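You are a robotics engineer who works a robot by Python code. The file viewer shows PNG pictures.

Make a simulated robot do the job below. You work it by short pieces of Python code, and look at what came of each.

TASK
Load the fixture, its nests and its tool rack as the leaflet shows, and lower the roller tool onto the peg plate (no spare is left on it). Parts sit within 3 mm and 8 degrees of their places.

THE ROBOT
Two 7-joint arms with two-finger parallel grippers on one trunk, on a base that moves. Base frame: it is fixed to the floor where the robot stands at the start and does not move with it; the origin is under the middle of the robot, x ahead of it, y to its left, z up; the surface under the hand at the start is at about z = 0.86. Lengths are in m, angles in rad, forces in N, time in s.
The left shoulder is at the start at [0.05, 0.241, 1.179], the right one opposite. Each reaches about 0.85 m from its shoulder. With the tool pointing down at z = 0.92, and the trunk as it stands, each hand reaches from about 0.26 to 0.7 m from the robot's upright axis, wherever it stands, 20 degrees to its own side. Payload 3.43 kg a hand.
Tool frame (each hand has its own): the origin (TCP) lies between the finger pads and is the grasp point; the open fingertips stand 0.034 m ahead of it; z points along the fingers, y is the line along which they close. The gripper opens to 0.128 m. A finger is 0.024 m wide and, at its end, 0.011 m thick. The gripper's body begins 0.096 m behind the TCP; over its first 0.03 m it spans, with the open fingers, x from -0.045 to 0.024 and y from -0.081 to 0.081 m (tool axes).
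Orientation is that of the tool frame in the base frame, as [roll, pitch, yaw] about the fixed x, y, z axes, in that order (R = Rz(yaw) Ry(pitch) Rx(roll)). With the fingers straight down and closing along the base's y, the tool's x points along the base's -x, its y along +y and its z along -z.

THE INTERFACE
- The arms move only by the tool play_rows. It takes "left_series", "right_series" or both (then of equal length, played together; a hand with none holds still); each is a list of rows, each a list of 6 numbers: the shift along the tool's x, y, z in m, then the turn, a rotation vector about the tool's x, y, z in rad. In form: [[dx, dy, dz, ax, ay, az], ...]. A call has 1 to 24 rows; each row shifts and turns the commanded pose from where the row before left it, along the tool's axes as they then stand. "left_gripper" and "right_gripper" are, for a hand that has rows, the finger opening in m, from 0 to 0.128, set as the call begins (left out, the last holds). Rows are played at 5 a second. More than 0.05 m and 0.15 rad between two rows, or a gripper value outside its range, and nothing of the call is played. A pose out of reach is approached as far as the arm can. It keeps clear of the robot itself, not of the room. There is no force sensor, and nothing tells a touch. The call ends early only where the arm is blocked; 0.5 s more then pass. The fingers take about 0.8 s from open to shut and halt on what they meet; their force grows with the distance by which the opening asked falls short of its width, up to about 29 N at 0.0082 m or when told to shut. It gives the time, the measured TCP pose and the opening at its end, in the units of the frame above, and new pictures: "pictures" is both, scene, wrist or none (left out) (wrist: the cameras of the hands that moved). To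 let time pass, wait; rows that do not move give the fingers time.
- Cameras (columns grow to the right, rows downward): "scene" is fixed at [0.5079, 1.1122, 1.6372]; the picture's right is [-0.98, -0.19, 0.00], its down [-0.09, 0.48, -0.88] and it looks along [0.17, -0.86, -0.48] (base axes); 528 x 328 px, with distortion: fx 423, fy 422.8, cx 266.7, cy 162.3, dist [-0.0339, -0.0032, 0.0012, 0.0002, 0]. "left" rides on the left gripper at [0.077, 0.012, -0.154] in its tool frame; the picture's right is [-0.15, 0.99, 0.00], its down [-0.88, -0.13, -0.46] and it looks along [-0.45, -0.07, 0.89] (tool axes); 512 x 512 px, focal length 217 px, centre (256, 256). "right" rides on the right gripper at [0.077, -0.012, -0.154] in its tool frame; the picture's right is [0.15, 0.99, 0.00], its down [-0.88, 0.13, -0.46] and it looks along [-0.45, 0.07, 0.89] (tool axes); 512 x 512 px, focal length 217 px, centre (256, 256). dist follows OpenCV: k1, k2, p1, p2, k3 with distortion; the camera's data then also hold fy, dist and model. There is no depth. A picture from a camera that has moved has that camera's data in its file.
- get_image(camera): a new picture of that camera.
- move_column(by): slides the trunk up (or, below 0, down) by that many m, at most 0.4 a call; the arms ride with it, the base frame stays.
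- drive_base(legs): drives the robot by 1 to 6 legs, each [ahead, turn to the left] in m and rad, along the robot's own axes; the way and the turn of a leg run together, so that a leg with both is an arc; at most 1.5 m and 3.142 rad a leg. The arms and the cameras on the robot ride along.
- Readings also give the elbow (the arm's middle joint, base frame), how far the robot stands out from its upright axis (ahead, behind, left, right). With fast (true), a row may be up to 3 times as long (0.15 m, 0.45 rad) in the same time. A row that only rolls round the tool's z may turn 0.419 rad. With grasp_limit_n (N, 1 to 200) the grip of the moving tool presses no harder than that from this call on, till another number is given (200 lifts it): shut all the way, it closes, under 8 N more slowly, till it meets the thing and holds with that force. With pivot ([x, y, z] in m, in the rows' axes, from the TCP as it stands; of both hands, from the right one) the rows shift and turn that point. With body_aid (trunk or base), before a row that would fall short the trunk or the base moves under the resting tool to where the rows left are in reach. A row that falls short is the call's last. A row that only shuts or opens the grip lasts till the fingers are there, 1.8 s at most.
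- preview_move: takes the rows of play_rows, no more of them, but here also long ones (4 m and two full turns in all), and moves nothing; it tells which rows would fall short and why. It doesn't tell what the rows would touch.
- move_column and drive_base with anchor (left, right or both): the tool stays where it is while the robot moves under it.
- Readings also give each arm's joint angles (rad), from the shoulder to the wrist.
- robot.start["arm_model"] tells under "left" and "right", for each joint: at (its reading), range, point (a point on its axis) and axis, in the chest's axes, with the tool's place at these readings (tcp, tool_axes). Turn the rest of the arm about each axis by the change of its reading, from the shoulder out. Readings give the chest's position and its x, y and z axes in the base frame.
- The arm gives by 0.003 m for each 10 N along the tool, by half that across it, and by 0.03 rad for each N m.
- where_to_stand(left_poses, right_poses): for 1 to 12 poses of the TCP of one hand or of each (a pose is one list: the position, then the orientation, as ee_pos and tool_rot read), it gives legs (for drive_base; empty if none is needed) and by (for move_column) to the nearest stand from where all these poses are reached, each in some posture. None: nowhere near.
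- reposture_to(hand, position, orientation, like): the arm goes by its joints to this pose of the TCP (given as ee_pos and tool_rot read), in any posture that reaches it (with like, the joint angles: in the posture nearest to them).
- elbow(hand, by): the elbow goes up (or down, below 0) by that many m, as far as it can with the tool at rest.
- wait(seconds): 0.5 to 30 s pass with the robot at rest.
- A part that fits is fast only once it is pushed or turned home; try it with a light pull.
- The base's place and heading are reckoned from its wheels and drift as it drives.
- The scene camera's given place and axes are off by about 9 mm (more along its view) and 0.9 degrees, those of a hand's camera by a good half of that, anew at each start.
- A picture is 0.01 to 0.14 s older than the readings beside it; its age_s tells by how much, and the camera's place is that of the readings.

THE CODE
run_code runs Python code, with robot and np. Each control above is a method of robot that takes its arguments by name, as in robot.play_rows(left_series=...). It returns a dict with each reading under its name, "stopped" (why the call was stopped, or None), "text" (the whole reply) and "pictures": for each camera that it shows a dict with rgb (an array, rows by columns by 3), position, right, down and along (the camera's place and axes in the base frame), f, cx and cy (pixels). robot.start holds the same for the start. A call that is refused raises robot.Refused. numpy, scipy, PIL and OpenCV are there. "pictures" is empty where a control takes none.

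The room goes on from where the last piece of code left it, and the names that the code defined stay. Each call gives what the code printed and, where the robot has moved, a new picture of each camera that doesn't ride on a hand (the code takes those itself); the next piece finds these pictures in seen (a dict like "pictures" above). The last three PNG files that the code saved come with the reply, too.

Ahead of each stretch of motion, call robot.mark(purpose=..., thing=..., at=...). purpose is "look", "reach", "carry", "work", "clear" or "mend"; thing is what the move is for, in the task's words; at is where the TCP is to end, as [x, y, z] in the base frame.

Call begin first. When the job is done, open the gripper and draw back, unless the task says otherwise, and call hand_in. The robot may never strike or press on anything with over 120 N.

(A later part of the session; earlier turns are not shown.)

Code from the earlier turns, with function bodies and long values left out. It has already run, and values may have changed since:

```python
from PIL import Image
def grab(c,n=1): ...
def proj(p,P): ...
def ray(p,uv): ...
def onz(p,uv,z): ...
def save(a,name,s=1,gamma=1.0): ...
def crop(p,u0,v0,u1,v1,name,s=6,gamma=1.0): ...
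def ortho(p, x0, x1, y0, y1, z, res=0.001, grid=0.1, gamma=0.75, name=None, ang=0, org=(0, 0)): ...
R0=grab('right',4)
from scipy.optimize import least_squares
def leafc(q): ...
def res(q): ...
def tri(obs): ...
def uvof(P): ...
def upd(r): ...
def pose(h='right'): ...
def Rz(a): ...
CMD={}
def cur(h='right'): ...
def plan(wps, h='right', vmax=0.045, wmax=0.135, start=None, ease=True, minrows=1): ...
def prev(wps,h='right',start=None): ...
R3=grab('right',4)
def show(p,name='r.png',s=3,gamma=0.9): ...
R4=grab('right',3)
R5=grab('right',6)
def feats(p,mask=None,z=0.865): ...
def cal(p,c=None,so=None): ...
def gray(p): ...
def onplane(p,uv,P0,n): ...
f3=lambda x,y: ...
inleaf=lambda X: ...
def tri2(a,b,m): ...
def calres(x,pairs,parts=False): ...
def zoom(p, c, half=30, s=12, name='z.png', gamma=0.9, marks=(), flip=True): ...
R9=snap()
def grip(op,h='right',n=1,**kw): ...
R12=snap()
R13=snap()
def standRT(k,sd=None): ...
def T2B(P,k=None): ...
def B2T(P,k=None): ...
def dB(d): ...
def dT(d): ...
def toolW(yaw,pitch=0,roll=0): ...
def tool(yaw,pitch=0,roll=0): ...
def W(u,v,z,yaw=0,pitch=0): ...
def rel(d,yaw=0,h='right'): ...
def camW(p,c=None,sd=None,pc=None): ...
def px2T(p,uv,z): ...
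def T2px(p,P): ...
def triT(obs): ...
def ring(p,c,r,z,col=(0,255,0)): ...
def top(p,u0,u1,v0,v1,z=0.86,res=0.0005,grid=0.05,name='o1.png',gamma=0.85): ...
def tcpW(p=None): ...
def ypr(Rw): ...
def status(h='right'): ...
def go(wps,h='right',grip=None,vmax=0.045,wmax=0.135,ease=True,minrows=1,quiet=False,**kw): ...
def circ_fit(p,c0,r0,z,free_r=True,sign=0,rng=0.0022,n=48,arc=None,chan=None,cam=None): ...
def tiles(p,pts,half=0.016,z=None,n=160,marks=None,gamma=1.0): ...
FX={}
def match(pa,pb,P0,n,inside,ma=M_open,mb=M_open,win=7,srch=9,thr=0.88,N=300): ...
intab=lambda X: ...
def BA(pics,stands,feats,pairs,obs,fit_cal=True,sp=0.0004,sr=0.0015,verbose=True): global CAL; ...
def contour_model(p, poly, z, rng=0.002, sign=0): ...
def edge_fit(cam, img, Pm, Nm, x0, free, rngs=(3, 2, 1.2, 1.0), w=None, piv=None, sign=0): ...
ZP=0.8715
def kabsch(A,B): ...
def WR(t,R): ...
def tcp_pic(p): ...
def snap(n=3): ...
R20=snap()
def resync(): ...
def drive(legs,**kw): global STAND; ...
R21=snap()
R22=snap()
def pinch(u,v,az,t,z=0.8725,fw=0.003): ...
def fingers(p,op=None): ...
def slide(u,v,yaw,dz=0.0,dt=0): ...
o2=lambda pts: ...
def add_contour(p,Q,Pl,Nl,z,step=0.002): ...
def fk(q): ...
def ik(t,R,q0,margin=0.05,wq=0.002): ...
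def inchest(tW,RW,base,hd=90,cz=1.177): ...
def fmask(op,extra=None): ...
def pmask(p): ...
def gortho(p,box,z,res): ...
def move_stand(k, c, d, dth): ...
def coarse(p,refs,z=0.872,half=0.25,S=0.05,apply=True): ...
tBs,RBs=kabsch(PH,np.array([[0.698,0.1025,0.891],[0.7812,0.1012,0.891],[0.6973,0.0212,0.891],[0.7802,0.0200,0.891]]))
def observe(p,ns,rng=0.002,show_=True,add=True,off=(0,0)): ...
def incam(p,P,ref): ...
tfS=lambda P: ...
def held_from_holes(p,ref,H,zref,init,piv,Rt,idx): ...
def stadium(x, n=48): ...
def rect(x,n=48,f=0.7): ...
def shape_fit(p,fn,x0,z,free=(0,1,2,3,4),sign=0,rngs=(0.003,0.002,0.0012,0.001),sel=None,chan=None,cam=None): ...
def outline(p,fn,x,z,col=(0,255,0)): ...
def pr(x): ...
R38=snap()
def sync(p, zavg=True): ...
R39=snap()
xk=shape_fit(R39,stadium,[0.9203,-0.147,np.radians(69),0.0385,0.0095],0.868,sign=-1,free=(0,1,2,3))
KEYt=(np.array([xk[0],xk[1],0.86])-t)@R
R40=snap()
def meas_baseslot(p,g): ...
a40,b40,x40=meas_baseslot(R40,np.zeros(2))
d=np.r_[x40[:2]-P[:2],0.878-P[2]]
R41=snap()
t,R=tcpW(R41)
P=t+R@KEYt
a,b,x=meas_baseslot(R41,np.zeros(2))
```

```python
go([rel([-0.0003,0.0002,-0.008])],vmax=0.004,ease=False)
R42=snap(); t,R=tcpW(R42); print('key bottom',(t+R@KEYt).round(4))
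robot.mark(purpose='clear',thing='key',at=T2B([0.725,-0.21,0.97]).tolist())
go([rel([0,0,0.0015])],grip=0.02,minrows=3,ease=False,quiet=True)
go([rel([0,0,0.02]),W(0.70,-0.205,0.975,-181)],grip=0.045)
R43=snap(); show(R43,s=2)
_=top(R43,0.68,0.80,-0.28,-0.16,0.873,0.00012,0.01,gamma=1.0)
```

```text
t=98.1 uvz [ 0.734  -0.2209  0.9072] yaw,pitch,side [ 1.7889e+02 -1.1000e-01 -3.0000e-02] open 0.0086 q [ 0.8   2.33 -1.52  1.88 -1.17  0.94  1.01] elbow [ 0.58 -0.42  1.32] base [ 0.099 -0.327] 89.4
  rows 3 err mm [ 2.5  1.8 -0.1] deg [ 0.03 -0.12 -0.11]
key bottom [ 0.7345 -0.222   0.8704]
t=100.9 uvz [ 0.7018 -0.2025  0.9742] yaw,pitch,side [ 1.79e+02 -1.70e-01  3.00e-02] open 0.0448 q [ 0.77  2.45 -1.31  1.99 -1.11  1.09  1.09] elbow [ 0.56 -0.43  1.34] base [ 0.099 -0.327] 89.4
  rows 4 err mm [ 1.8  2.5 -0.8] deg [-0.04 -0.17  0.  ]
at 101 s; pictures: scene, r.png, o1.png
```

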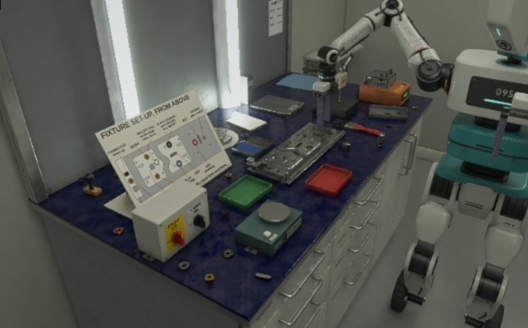

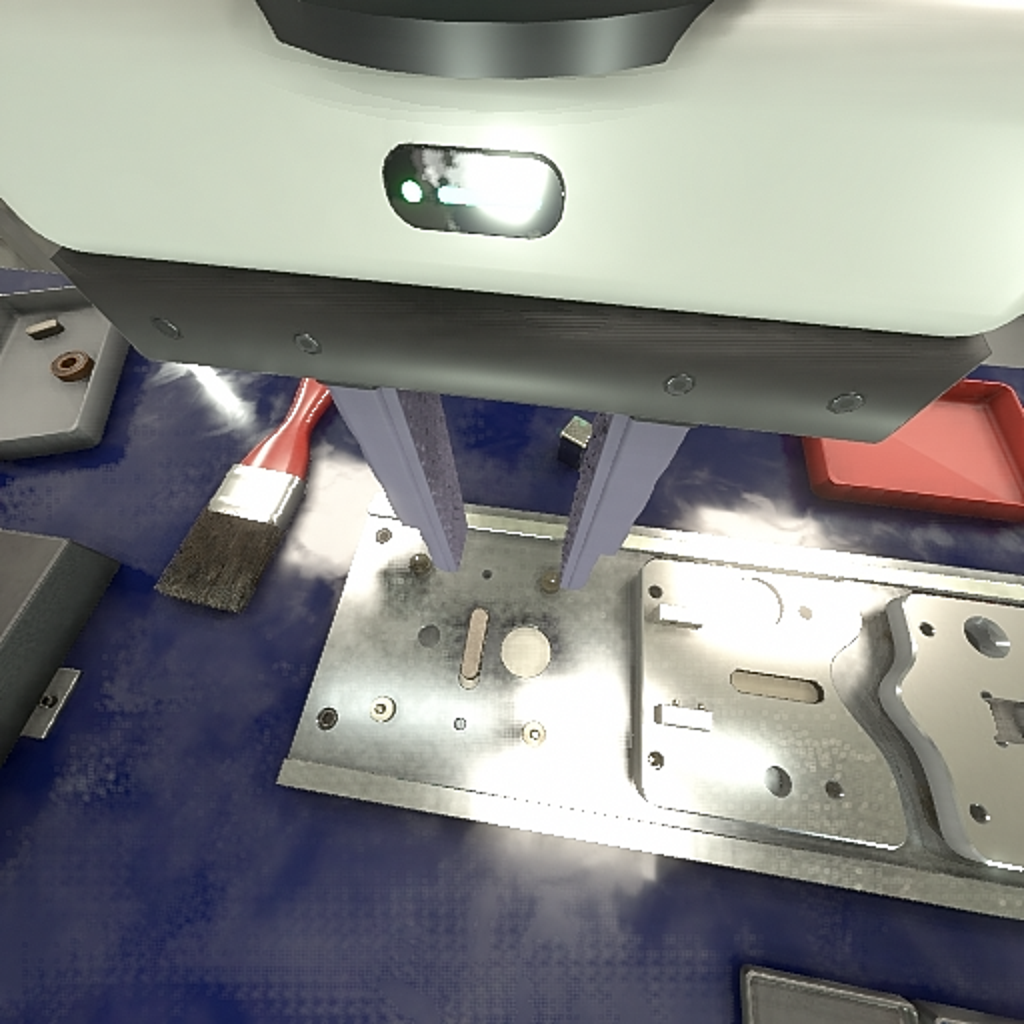

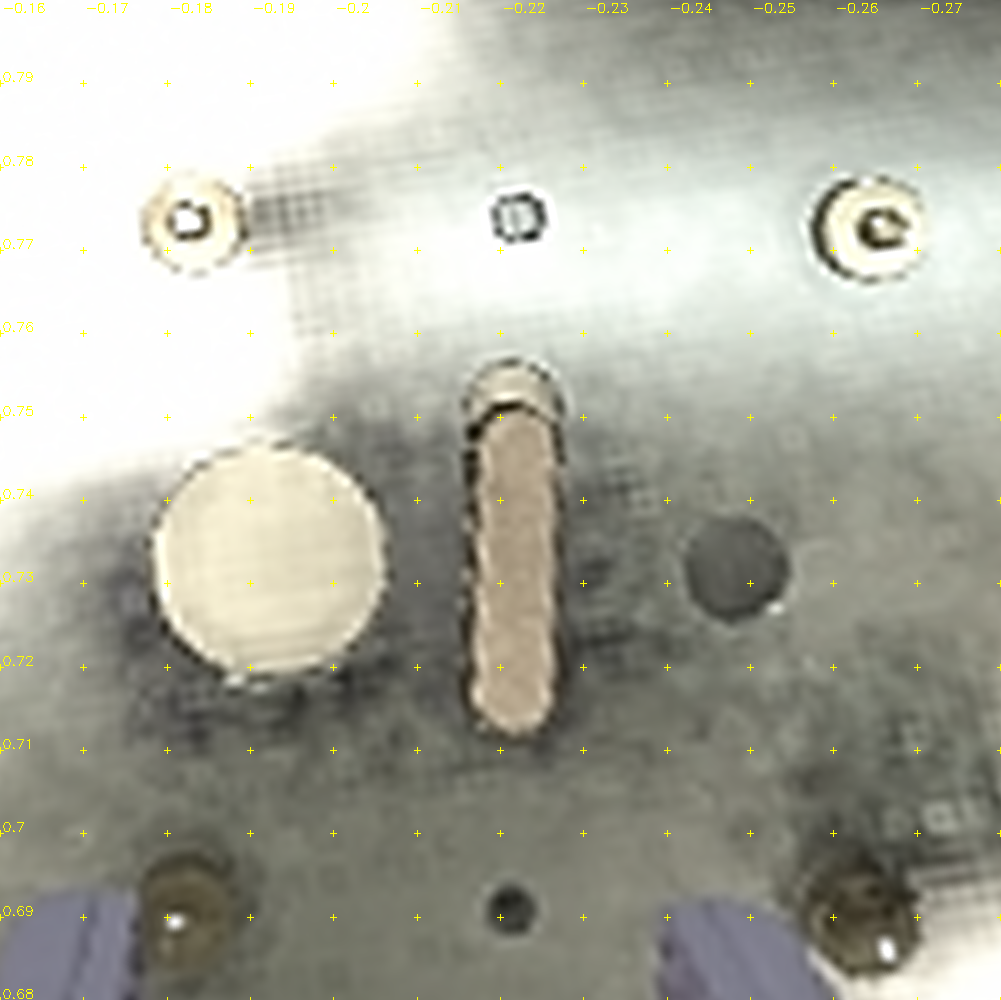

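```python
r1=np.hstack([zoom(p,T2px(p,[0.60,-0.175,0.88]),26,7,None,0.6) for p in (R13,R20,R43,R21)])
r2=np.hstack([zoom(p,T2px(p,[0.487,-0.285,0.885]),26,7,None,0.6) for p in (R0,R12,R13,R22)])
r3=np.hstack([zoom(p,T2px(p,[0.812,0.157,0.90]),26,7,None,0.9) for p in (R3,R4,R5,R20)])
Image.fromarray(np.vstack([r1,r2,r3])).save('z.png')
S3=grab('scene',12); crop(S3,235,115,395,195,'sc1.png',10,0.7)
```

```text
at 101 s; pictures: z.png, sc1.png
```

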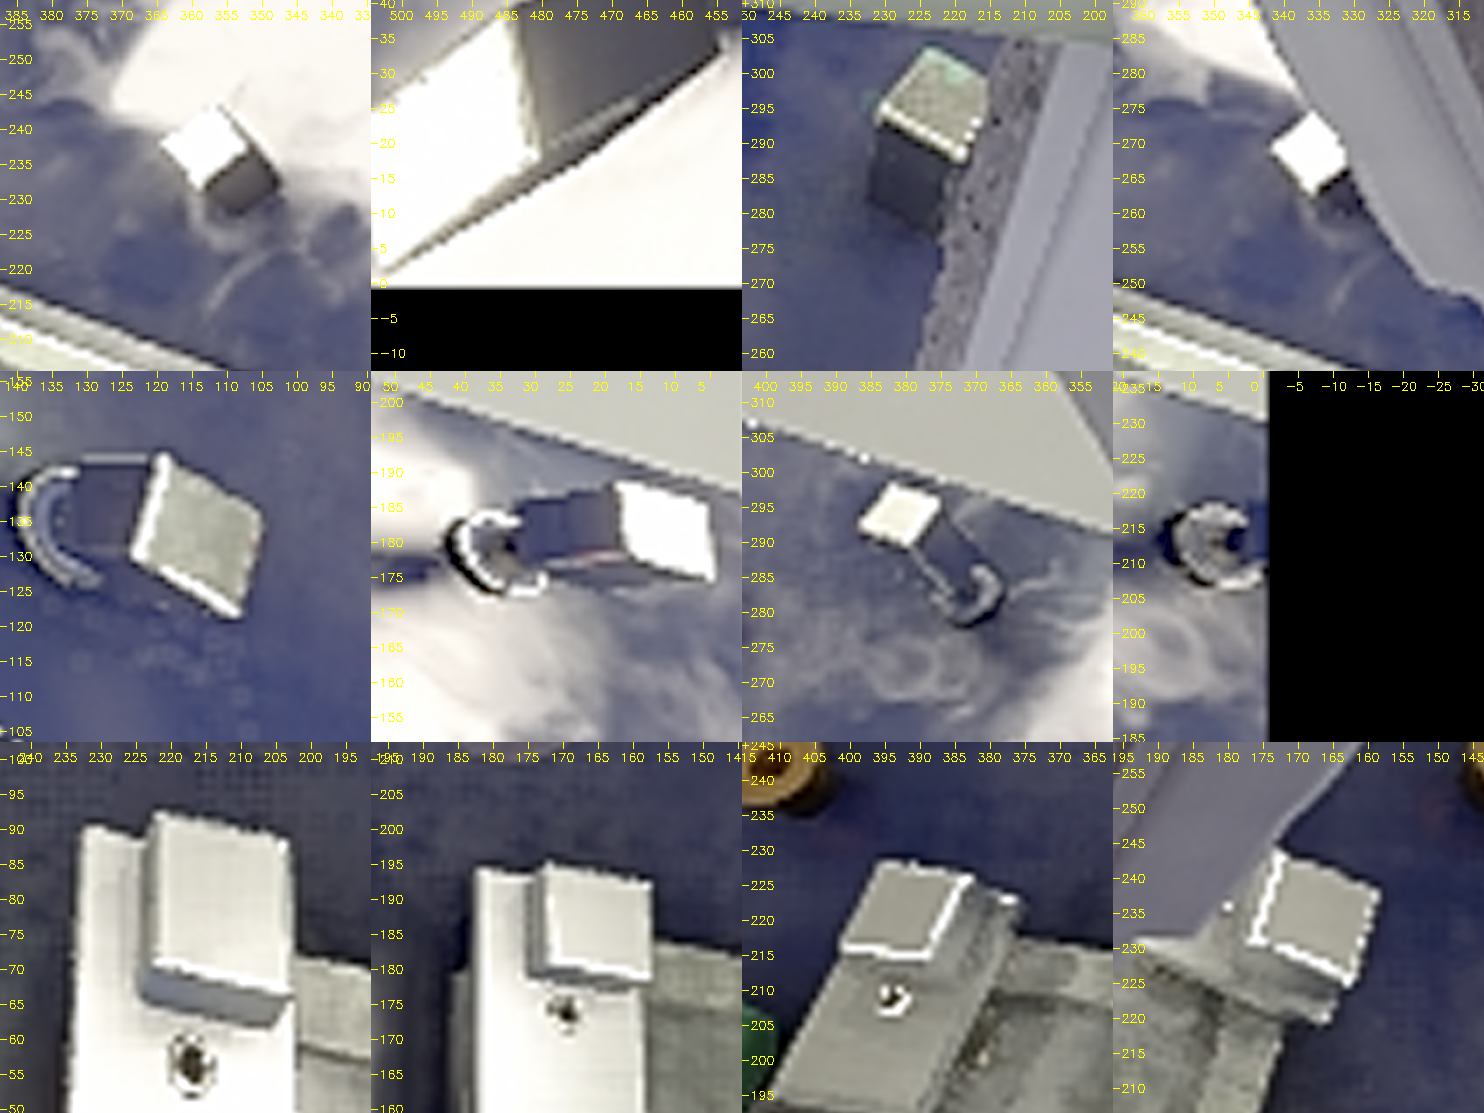

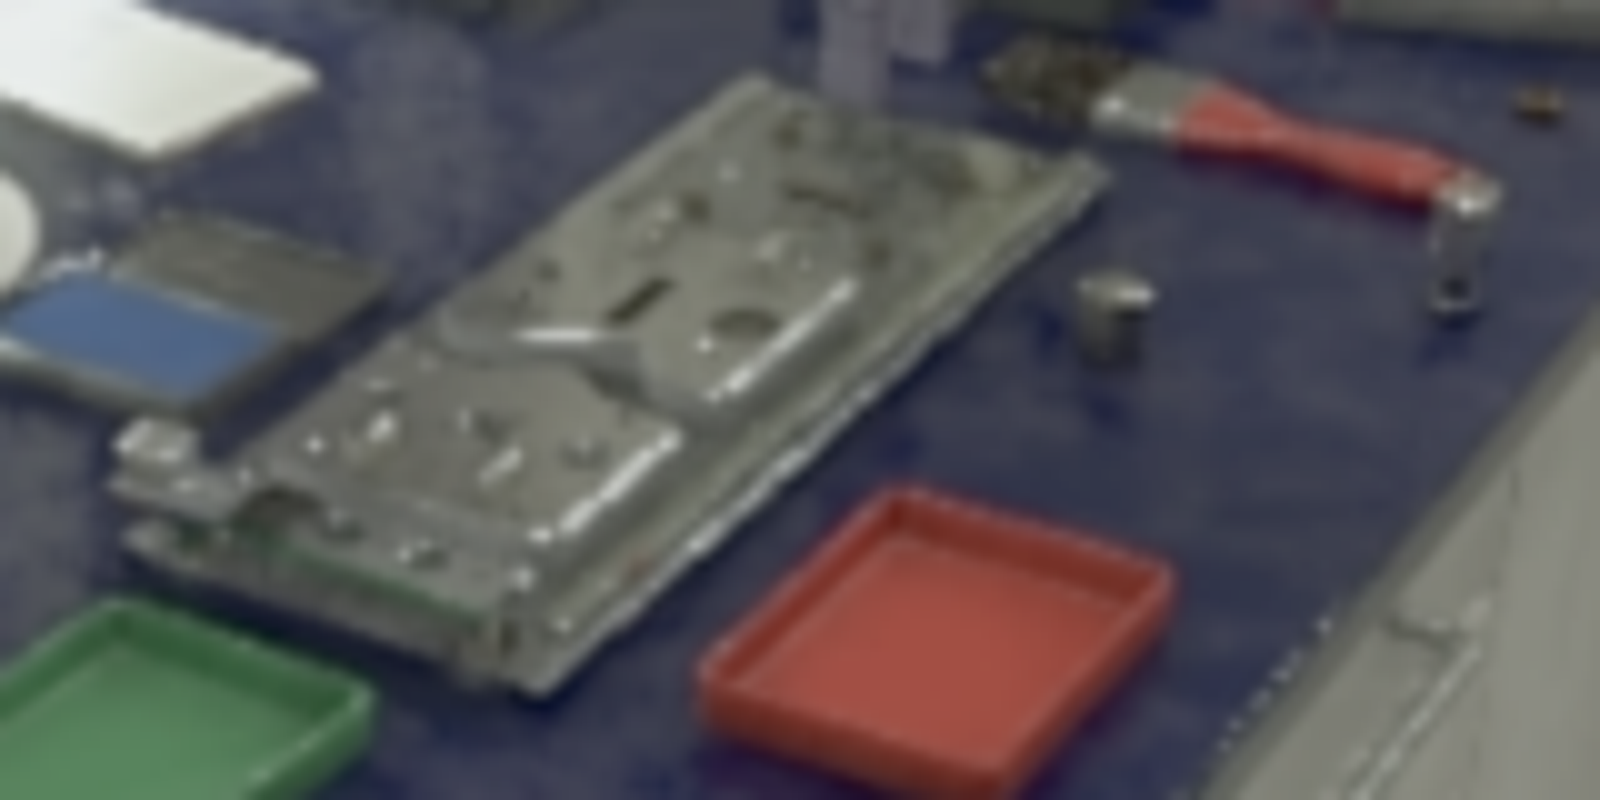

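```python
for a,b,c in [((231,295),(364.5,238),(341.5,269)),((223,303.5),(356,243.5),(335.5,274.5)),((218.3,288),(358.5,231),(335.5,262.5))]:
    X,e=triT([(R43,a),(R13,b),(R21,c)]); print(X.round(4),e)
for z in (0.888,0.892,0.896):
    for p in (R13,R21,R43,R20):
        try:
            x=shape_fit(p,rect,[0.600,-0.176,np.radians(30),0.02,0.02],z,sign=-1,rngs=(0.005,0.003,0.002,0.0015),free=(0,1,2)); print(z,p['id'],pr(x))
        except Exception as e: print(e)
Image.fromarray(np.hstack([top(p,0.56,0.64,-0.215,-0.135,0.892,0.0002,0.01,None,0.7) for p in (R13,R21,R43,R20)])).save('o1.png')
```

```text
[ 0.5915 -0.1846  0.8882] [array([-0.9, -1.3]), array([-0.,  0.]), array([0.6, 0.9])]
[ 0.5757 -0.1752  0.889 ] [array([-0.6, -1.1]), array([ 0.8, -0.2]), array([-0.4,  1. ])]
[ 0.6003 -0.1664  0.8866] [array([-1. , -1.8]), array([0.3, 0.4]), array([0.2, 0.8])]
0.888 13 u 0.5957 v -0.1747 yaw -1.8 L 20.0 W 20.0
0.888 21 u 0.5989 v -0.1785 yaw 43.9 L 20.0 W 20.0
0.888 43 u 0.5976 v -0.1758 yaw 6.8 L 20.0 W 20.0
0.888 20 u 0.6009 v -0.1785 yaw 40.5 L 20.0 W 20.0
0.892 13 u 0.6012 v -0.1769 yaw 54.2 L 20.0 W 20.0
0.892 21 u 0.5961 v -0.1731 yaw 51.4 L 20.0 W 20.0
0.892 43 u 0.6004 v -0.1763 yaw 5.3 L 20.0 W 20.0
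0.892 20 u 0.5957 v -0.1785 yaw 34.4 L 20.0 W 20.0
0.896 13 u 0.5970 v -0.1710 yaw 41.9 L 20.0 W 20.0
0.896 21 u 0.6015 v -0.1804 yaw 12.9 L 20.0 W 20.0
0.896 43 u 0.5996 v -0.1774 yaw 61.3 L 20.0 W 20.0
0.896 20 u 0.6013 v -0.1796 yaw 64.4 L 20.0 W 20.0
at 101 s; pictures: o1.png
```

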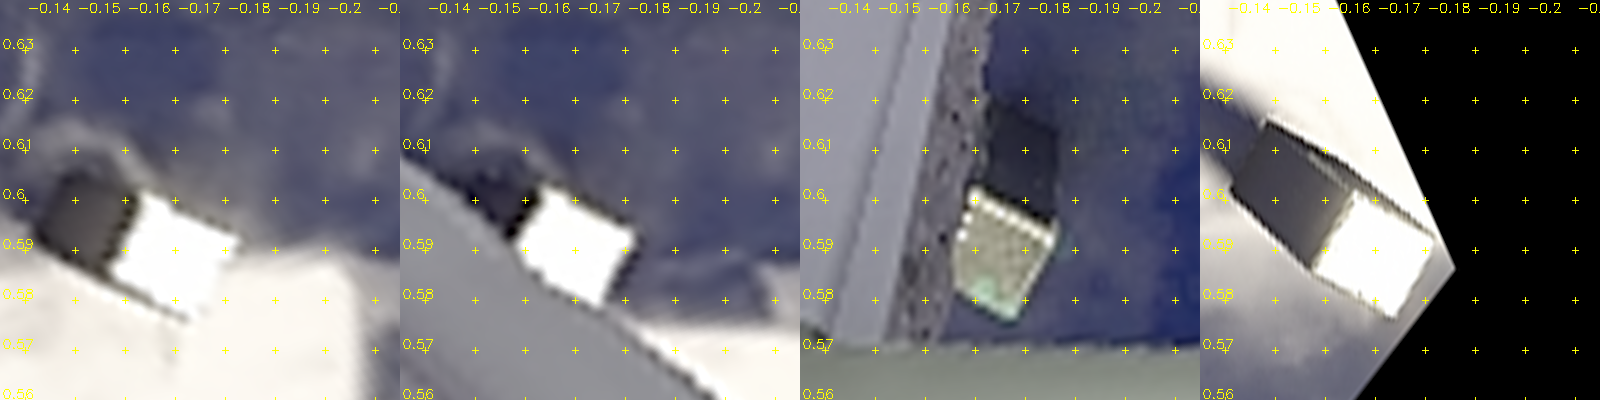

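```python
sync(R43)
robot.mark(purpose='reach',thing='square peg',at=T2B([0.589,-0.174,0.911]).tolist())
wp=[W(0.61,-0.18,0.965,-200),W(0.589,-0.174,0.94,-204.5)]
prev(wp+[W(0.589,-0.174,0.911,-204.5)])
go(wp,grip=0.04,vmax=0.04)
R44=snap(); t,R=tcpW(R44); print(t.round(4),ypr(R))
xp=shape_fit(R44,rect,[0.589,-0.174,np.radians(-24.5),0.019,0.019],0.8885,sign=0); print(pr(xp))
_=zoom(R44,T2px(R44,[xp[0],xp[1],0.8885]),45,11,'z.png',0.7,[outline(R44,rect,xp,0.8885)]+fingers(R44))
```

```text
6 every row is in reach
t=102.4 uvz [ 0.5875 -0.1732  0.9401] yaw,pitch,side [1.5557e+02 1.1000e-01 1.5000e-01] open 0.04 q [ 0.66  2.45 -1.22  2.38 -1.27  0.9   1.94] elbow [ 0.56 -0.41  1.36] base [ 0.099 -0.327] 89.4
  rows 5 err mm [-1.5  0.8  0.1] deg [-0.09  0.17  0.07]
[ 0.5884 -0.1748  0.9408] [1.557e+02 1.400e-01 1.900e-01]
u 0.5857 v -0.1740 yaw -28.5 L 19.3 W 18.8
at 102 s; pictures: scene, z.png
```

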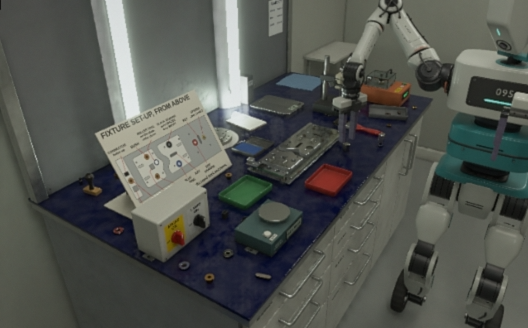

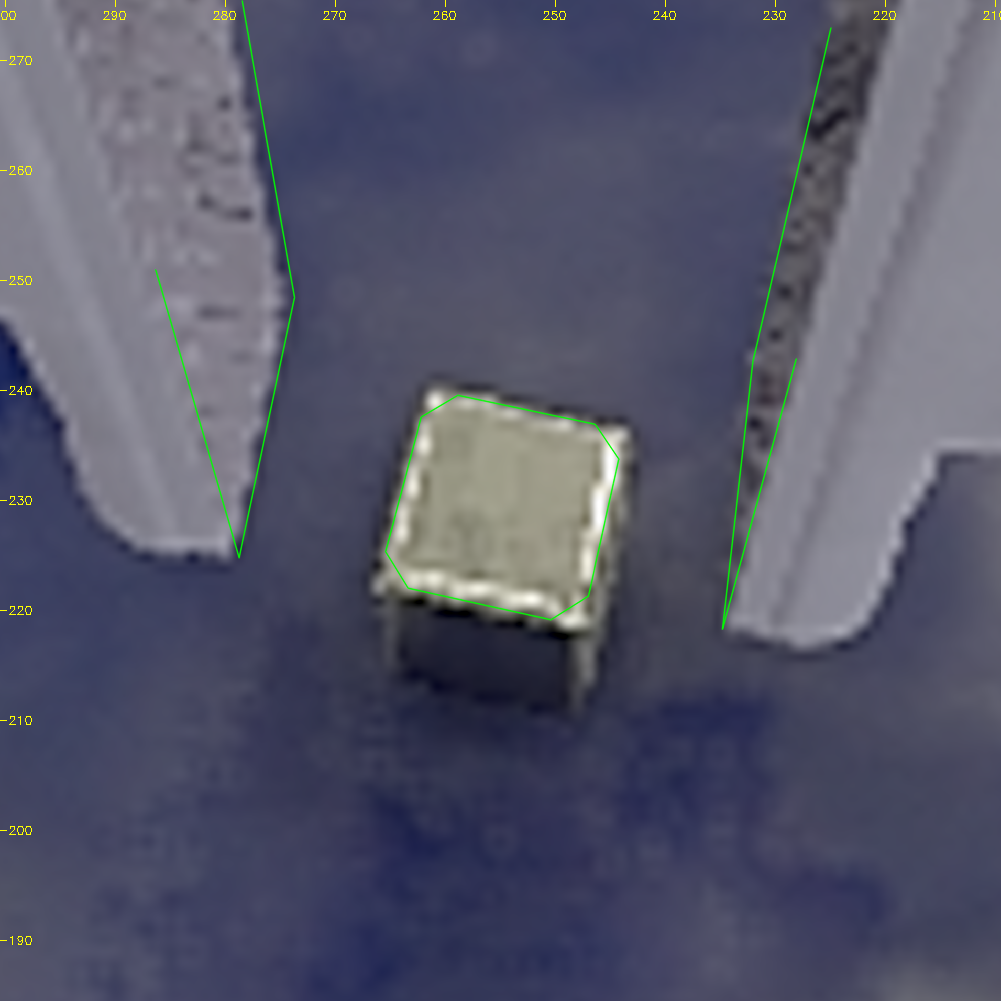

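```python
print(px2T(R44,(256.3,212.6),0.86).round(4),[px2T(R44,(256.6,220.5),z).round(4) for z in(0.885,0.8885,0.892)])
sync(R44)
go([W(0.5857,-0.174,0.925,-208),W(0.5857,-0.174,0.9085,-208)],vmax=0.015)
grip(0.0)
R45=snap(); t,R=tcpW(R45); print(t.round(4),ypr(R))
xp=shape_fit(R45,rect,[t[0],t[1],np.radians(-28),0.019,0.019],0.8885,sign=0,rngs=(0.002,0.0015,0.001)); print(pr(xp))
PEGt=(np.array([xp[0],xp[1],0.86])-t)@R; print(PEGt.round(4))
_=zoom(R45,T2px(R45,[xp[0],xp[1],0.8885]),40,10,'z.png',0.7,[outline(R45,rect,xp,0.8885)])
# pocket of the peg plate, from the picture of it lying flat
cs=[circ_fit(R9,px2T(R9,uv,ZP),0.0025,ZP,sign=1,rng=0.001)[0] for uv in[(268.5,204.5),(245.7,199.5),(273,180.7),(249,176.3)]]; print(np.round(cs,4))
xq=shape_fit(R9,lambda x:rect(x,48,0.55),[*np.mean(cs,0),0,0.021,0.021],ZP,sign=1,rngs=(0.0015,0.001)); print(pr(xq))
SQ=tfS(np.r_[xq[:2],ZP]); print(SQ.round(4),tfS(np.r_[np.mean(cs,0),ZP]).round(4),np.degrees(np.arctan2(RBs[1,0],RBs[0,0])+xq[2]))
```

```text
[ 0.5941 -0.1781  0.86  ] [array([ 0.5933, -0.1781,  0.885 ]), array([ 0.5944, -0.1783,  0.8885]), array([ 0.5955, -0.1786,  0.892 ])]
t=103.6 uvz [ 0.585  -0.1713  0.9082] yaw,pitch,side [ 1.5185e+02 -6.0000e-02 -2.1000e-01] open 0.04 q [ 0.59  2.37 -1.28  2.38 -1.4   0.79  2.1 ] elbow [ 0.57 -0.39  1.35] base [ 0.099 -0.327] 89.4
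  rows 4 err mm [-0.7  2.7 -0.3] deg [ 0.15 -0.15 -0.15]
opening 0.0186 t 104.3
[ 0.5841 -0.1728  0.9084] [ 1.5174e+02  1.0000e-02 -1.1000e-01]
u 0.5848 v -0.1735 yaw -27.4 L 19.8 W 17.1
[0.001  0.0004 0.0484]
[[ 0.8996 -0.6901]
 [ 0.8983 -0.71  ]
 [ 0.8795 -0.6897]
 [ 0.8795 -0.7097]]
u 0.8892 v -0.7000 yaw -0.4 L 19.7 W 20.1
[0.7383 0.0506 0.891 ] [0.7382 0.0506 0.891 ] 89.045819638613
at 104 s; pictures: scene, z.png
```

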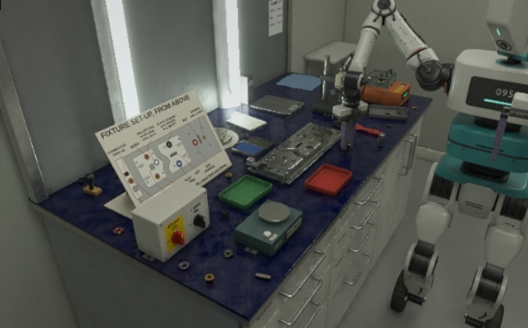

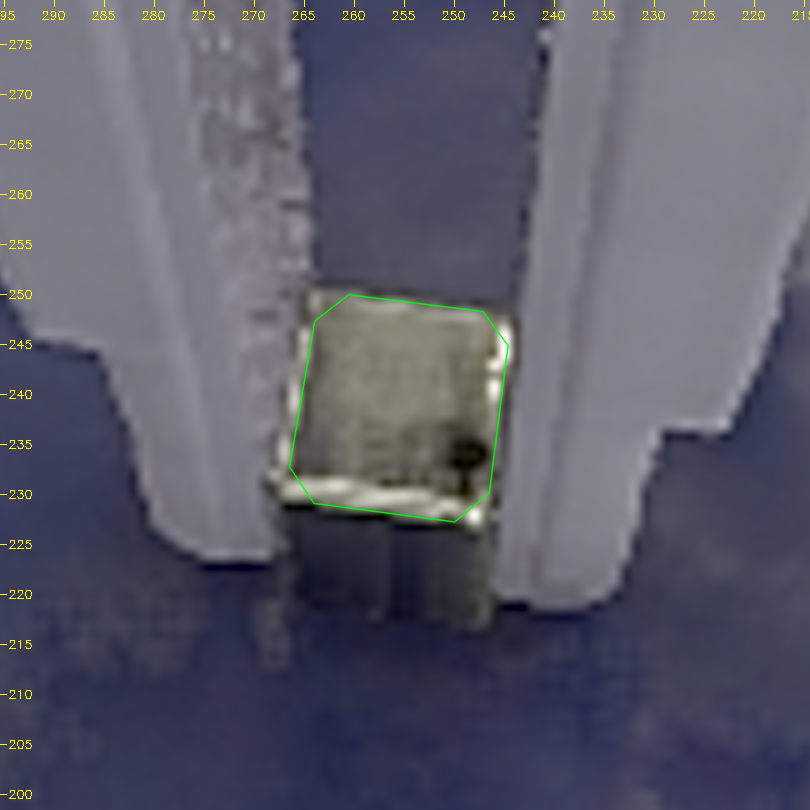

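```python
PEGt=np.array([0.0006,0.0,0.0484])
for k,c in zip(['q0','q1','q2','q3'],cs): FX[k]=[tfS(np.r_[c,ZP]),0.0026,1]
robot.mark(purpose='carry',thing='square peg',at=T2B([0.738,0.0506,0.935]).tolist())
go([W(0.595,-0.16,0.962,-206),W(0.70,0.0,0.975,-186),W(0.7365,0.0485,0.952,-181)])
R46=snap(); t,R=tcpW(R46); print('peg bottom',(t+R@PEGt).round(4),ypr(R))
_=top(R46,0.67,0.81,-0.02,0.12,0.891,0.00014,0.01,gamma=1.0)
```

```text
t=106.9 uvz [0.7387 0.0508 0.951 ] yaw,pitch,side [ 1.7872e+02 -6.0000e-02 -9.0000e-02] open 0.0185 q [ 0.49  1.4  -0.24  1.29 -1.79  1.77  1.35] elbow [ 0.65 -0.23  1.13] base [ 0.099 -0.327] 89.4
  rows 9 err mm [ 2.2  2.3 -1. ] deg [ 0.09 -0.06 -0.28]
peg bottom [0.7399 0.0494 0.9031] [ 1.787e+02  6.000e-02 -2.100e-01]
at 107 s; pictures: scene, o1.png
```

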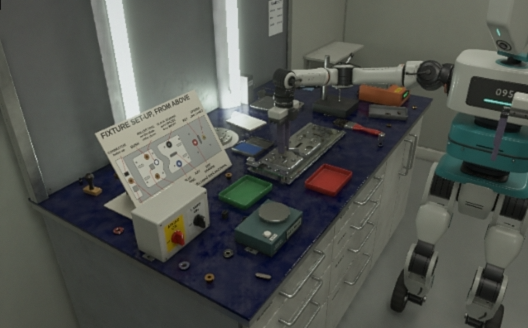

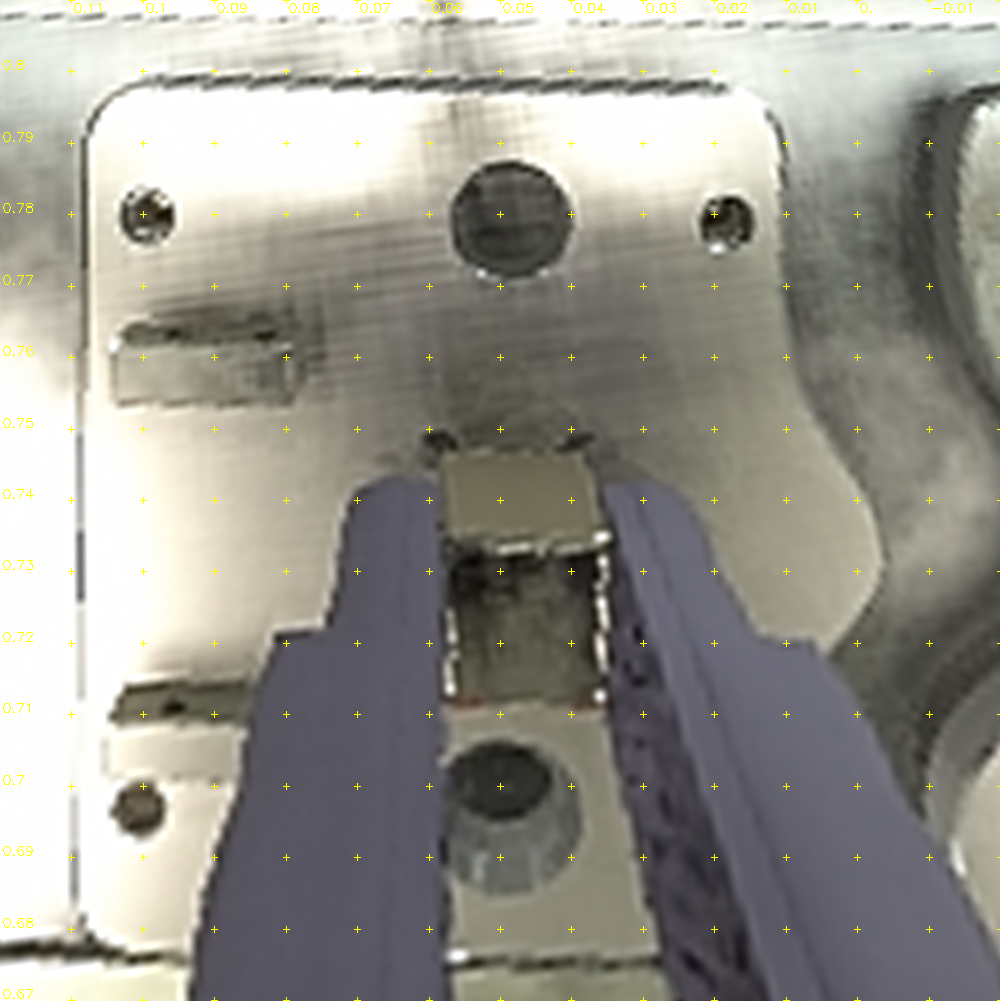

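```python
def locate(p,ns,g=(0,0),rng=0.0014,freez=True,pic=None,arcs={}):
    # fit the fixture model to circles seen in p; returns function model point -> W (by this picture)
    obs=[];mk=[]
    for k in ns:
        P,r,sg=FX[k]; c,rr,e=circ_fit(p,P[:2]+g,r,P[2],rng=rng,arc=arcs.get(k),free_r=k not in arcs); obs.append(T2px(p,[*c,P[2]])); mk.append((c,rr))
    obs=np.array(obs); M=np.array([FX[k][0] for k in ns]); ctr=M.mean(0); cam=camW(p)
    tf=lambda y,P:(np.asarray(P)-ctr)@Rz(y[3]).T+ctr+y[:3]
    s=least_squares(lambda y:np.r_[(proj(cam,tf(y,M))-obs).ravel()/0.25,y[2]/(0.001 if freez else 1e-6),y[3]/0.01],np.zeros(4),x_scale=0.001,loss='soft_l1')
    print('locate',(s.x[:3]*1000).round(2),'yaw',np.degrees(s.x[3]).round(2),'res px',(s.fun[:-2]*0.25).round(1))
    if pic: Image.fromarray(tiles(p,[tf(s.x,FX[k][0]) for k in ns],n=200,half=0.016,marks=mk)).save(pic)
    f=lambda P:tf(s.x,P); f.yaw=np.degrees(s.x[3]); return f
f=locate(R46,['Bf0','Bf1','Bbf','Bn0'],g=(-0.001,-0.0017),pic='z.png')
t,R=tcpW(R46); P=t+R@PEGt; print('pocket',f(SQ).round(4),'peg',P.round(4))
def box_marks(p,c,yaw,w,z0,z1,col=(0,255,0)):
    Q=Rz(np.radians(yaw)); cs_=np.array([[1,1,0],[1,-1,0],[-1,-1,0],[-1,1,0],[1,1,0]])*w/2@Q.T
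    return [(T2px(p,cs_+[c[0],c[1],z]),col) for z in(z0,z1)]
_=zoom(R46,(256,228),28,16,'z2.png',0.9,box_marks(R46,P,178.7,0.0194,P[2],P[2]+0.0275)+box_marks(R46,f(SQ),179+f.yaw,0.020,f(SQ)[2],f(SQ)[2],(255,0,0)))
```

```text
locate [-1.26 -1.88  0.29] yaw 0.16 res px [ 0.  -0.3 -0.3 -0.   0.1  0.2  0.1  0.1]
pocket [0.7371 0.0486 0.8913] peg [0.7399 0.0494 0.9031]
at 107 s; pictures: z.png, z2.png
```

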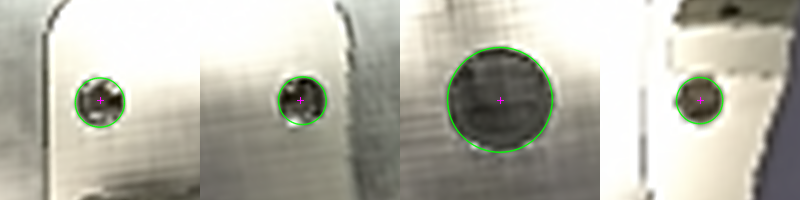

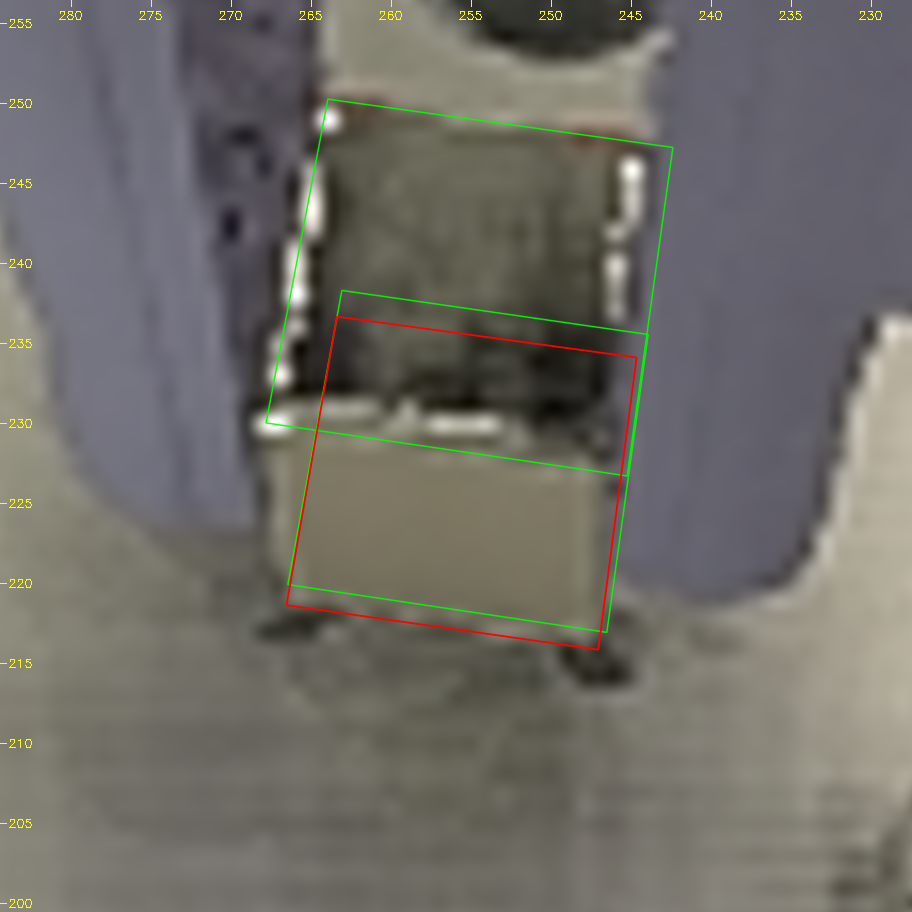

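```python
PEGt=np.array([0.0008,0.0003,0.0484])
P=t+R@PEGt; d=f(SQ)+[0,0,0.003]-P; print(d.round(4))
go([rel(d,0.45)],vmax=0.006)
R47=snap(); t,R=tcpW(R47); P=t+R@PEGt
f=locate(R47,['Bf0','Bf1','Bbf','Bn0'],g=(-0.001,-0.0017)); print('pocket',f(SQ).round(4),'peg',P.round(4),ypr(R))
_=zoom(R47,(256,228),28,16,'z2.png',0.9,box_marks(R47,P,ypr(R)[0],0.0194,P[2],P[2]+0.0275)+box_marks(R47,f(SQ),179+f.yaw,0.020,f(SQ)[2],f(SQ)[2],(255,0,0)))
```

```text
[-0.0029 -0.0004 -0.0089]
t=108.5 uvz [0.7355 0.0495 0.9432] yaw,pitch,side [ 1.7923e+02  6.0000e-02 -3.2000e-01] open 0.0185 q [ 0.44  1.41 -0.24  1.32 -1.76  1.73  1.36] elbow [ 0.65 -0.24  1.14] base [ 0.099 -0.327] 89.4
  rows 4 err mm [1.9 1.5 0.1] deg [ 0.32  0.05 -0.22]
locate [-1.7  -1.82  0.75] yaw 0.36 res px [-0.  -0.3 -0.4  0.2  0.1 -0.   0.2  0.1]
pocket [0.7368 0.0486 0.8917] peg [0.7358 0.0486 0.8944] [ 1.7924e+02  1.1000e-01 -2.8000e-01]
at 109 s; pictures: scene, z2.png
```

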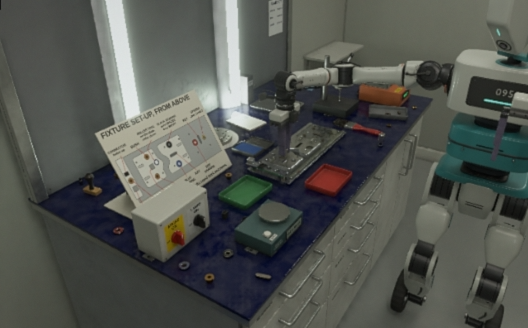

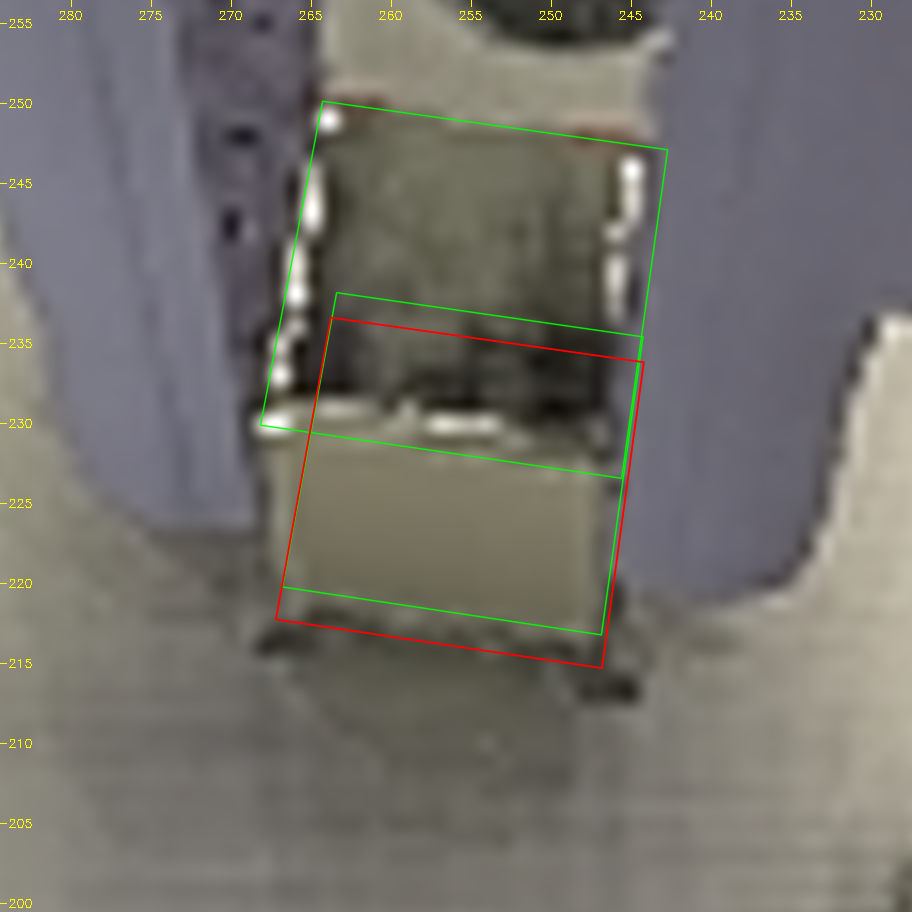

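```python
go([rel([0.0001,0,-0.0065])],vmax=0.003,ease=False)
R48=snap(); t,R=tcpW(R48); P=t+R@PEGt
f=locate(R48,['Bf0','Bf1','Bbf','Bn0'],g=(-0.001,-0.0017)); print('pocket',f(SQ).round(4),'peg',P.round(4),ypr(R))
_=zoom(R48,(256,228),28,16,'z2.png',0.9,box_marks(R48,f(SQ),179+f.yaw,0.020,f(SQ)[2],f(SQ)[2],(255,0,0)))
```

```text
t=109.3 uvz [0.7358 0.0505 0.9412] yaw,pitch,side [ 1.7918e+02 -1.1000e-01 -3.8000e-01] open 0.0185 q [ 0.42  1.42 -0.23  1.32 -1.76  1.71  1.36] elbow [ 0.65 -0.24  1.13] base [ 0.099 -0.327] 89.4
  rows 3 err mm [2.1 2.4 4.6] deg [ 0.38 -0.12 -0.27]
locate [-1.27 -2.07 -0.47] yaw 0.13 res px [ 0.  -0.5 -0.3  0.   0.2  0.1  0.   0.3]
pocket [0.7371 0.0484 0.8905] peg [0.7362 0.0482 0.8916] [ 1.792e+02 -8.000e-02 -3.100e-01]
at 109 s; pictures: scene, z2.png
```

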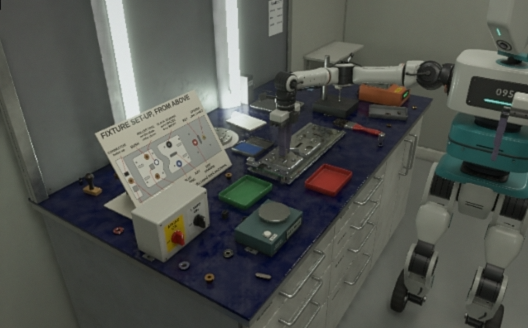

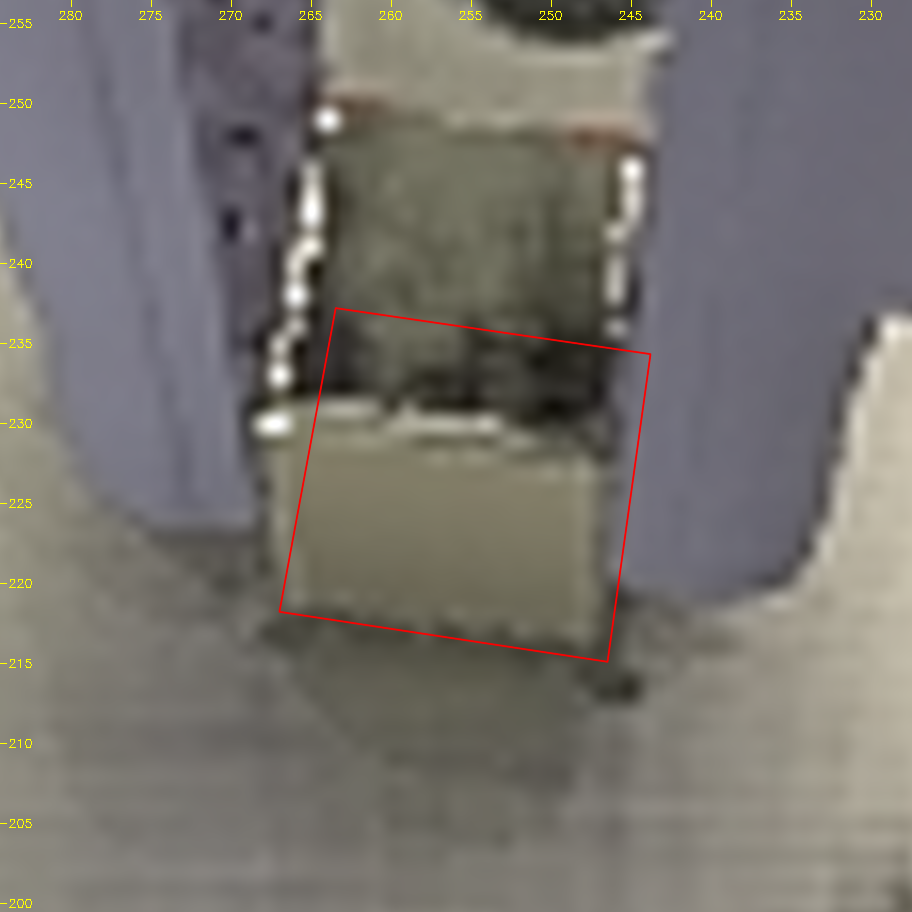

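```python
go([rel([0,0.0002,0.0022]),rel([0.0002,0.0007,0.0022]),rel([0.0002,0.0007,0.0005])],vmax=0.002,ease=False,minrows=3)
R49=snap(); t,R=tcpW(R49); P=t+R@PEGt
f=locate(R49,['Bf0','Bf1','Bbf','Bn0'],g=(-0.001,-0.0017)); print('pocket',f(SQ).round(4),'peg',P.round(4),ypr(R))
_=zoom(R49,(256,228),28,16,'z2.png',0.9,box_marks(R49,f(SQ),179+f.yaw,0.020,f(SQ)[2],f(SQ)[2],(255,0,0)))
```

```text
t=110.0 uvz [0.7358 0.0507 0.9411] yaw,pitch,side [ 1.7918e+02 -6.0000e-02 -3.2000e-01] open 0.0185 q [ 0.43  1.41 -0.24  1.32 -1.76  1.72  1.36] elbow [ 0.65 -0.24  1.13] base [ 0.099 -0.327] 89.4
  rows 3 err mm [2.  1.9 4. ] deg [ 0.32 -0.06 -0.27]
locate [-0.24 -1.68  0.03] yaw 0.07 res px [ 0.1 -0.4 -0.6 -0.1  0.1  0.2  0.   0.3]
pocket [0.7381 0.0489 0.891 ] peg [0.7373 0.0486 0.8923] [ 1.7919e+02 -1.4000e-01 -3.0000e-01]
at 110 s; pictures: scene, z2.png
```

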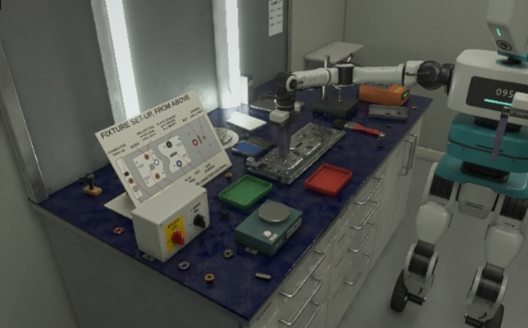

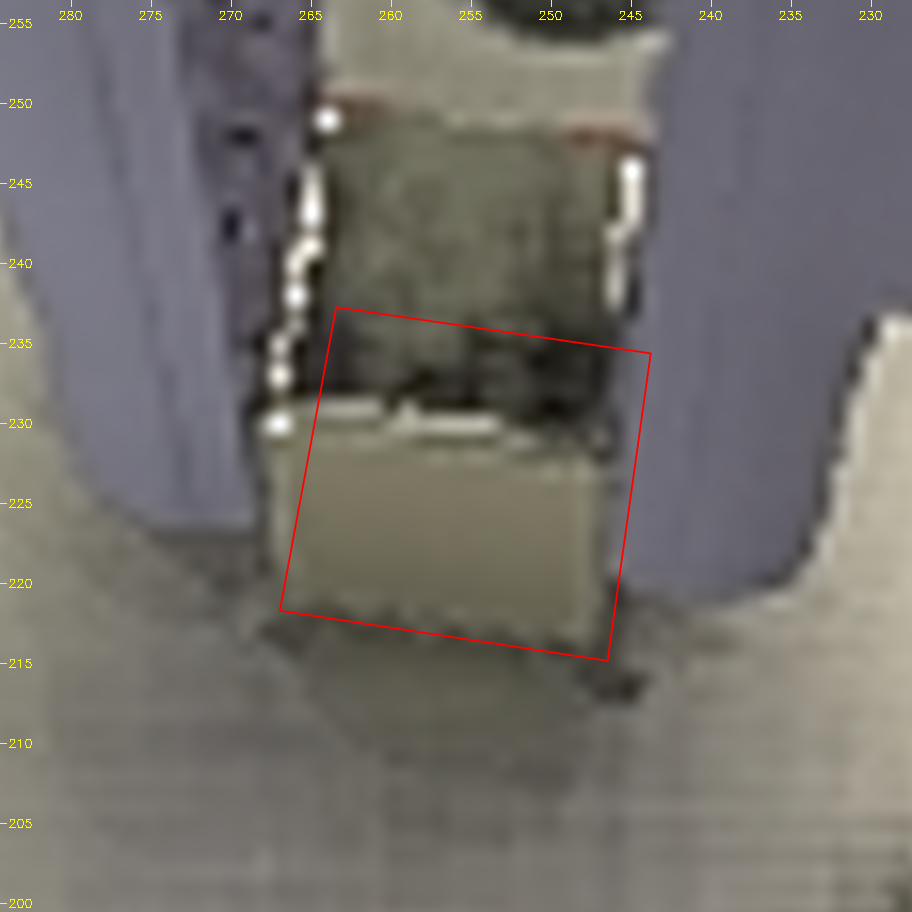

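```python
go([rel([0,0,0.0042])],vmax=0.005,ease=False)
R50=snap(); t,R=tcpW(R50); P=t+R@PEGt
f=locate(R50,['Bf0','Bf1','Bbf','Bn0'],g=(-0.001,-0.0017)); print('pocket',f(SQ).round(4),'peg',P.round(4),ypr(R))
def enh(p,lo=2,hi=99,c=(256,222),h=18):
    q=dict(p); a=p['rgb'][c[1]-h:c[1]+h,c[0]-h:c[0]+h]; l,u=np.percentile(a,[lo,hi]); q['rgb']=(p['rgb']-l)/(u-l)*255; return q
Image.fromarray(np.hstack([zoom(enh(p,0.5,93),(256,222),18,20,None,1.0) for p in (R49,R50)])).save('z2.png')
```

```text
t=110.5 uvz [0.7345 0.0493 0.9427] yaw,pitch,side [ 1.7923e+02  6.0000e-02 -2.1000e-01] open 0.0185 q [ 0.44  1.41 -0.24  1.32 -1.76  1.73  1.36] elbow [ 0.65 -0.24  1.14] base [ 0.099 -0.327] 89.4
  rows 1 err mm [0.7 0.5 1.4] deg [ 0.21  0.05 -0.22]
locate [-0.38 -1.34 -0.29] yaw 0.24 res px [ 0.  -0.4 -0.2 -0.   0.2  0.2  0.   0.2]
pocket [0.738  0.0491 0.8907] peg [0.7364 0.05   0.8921] [ 1.7926e+02 -2.0000e-02 -2.8000e-01]
at 111 s; pictures: scene, z2.png
```

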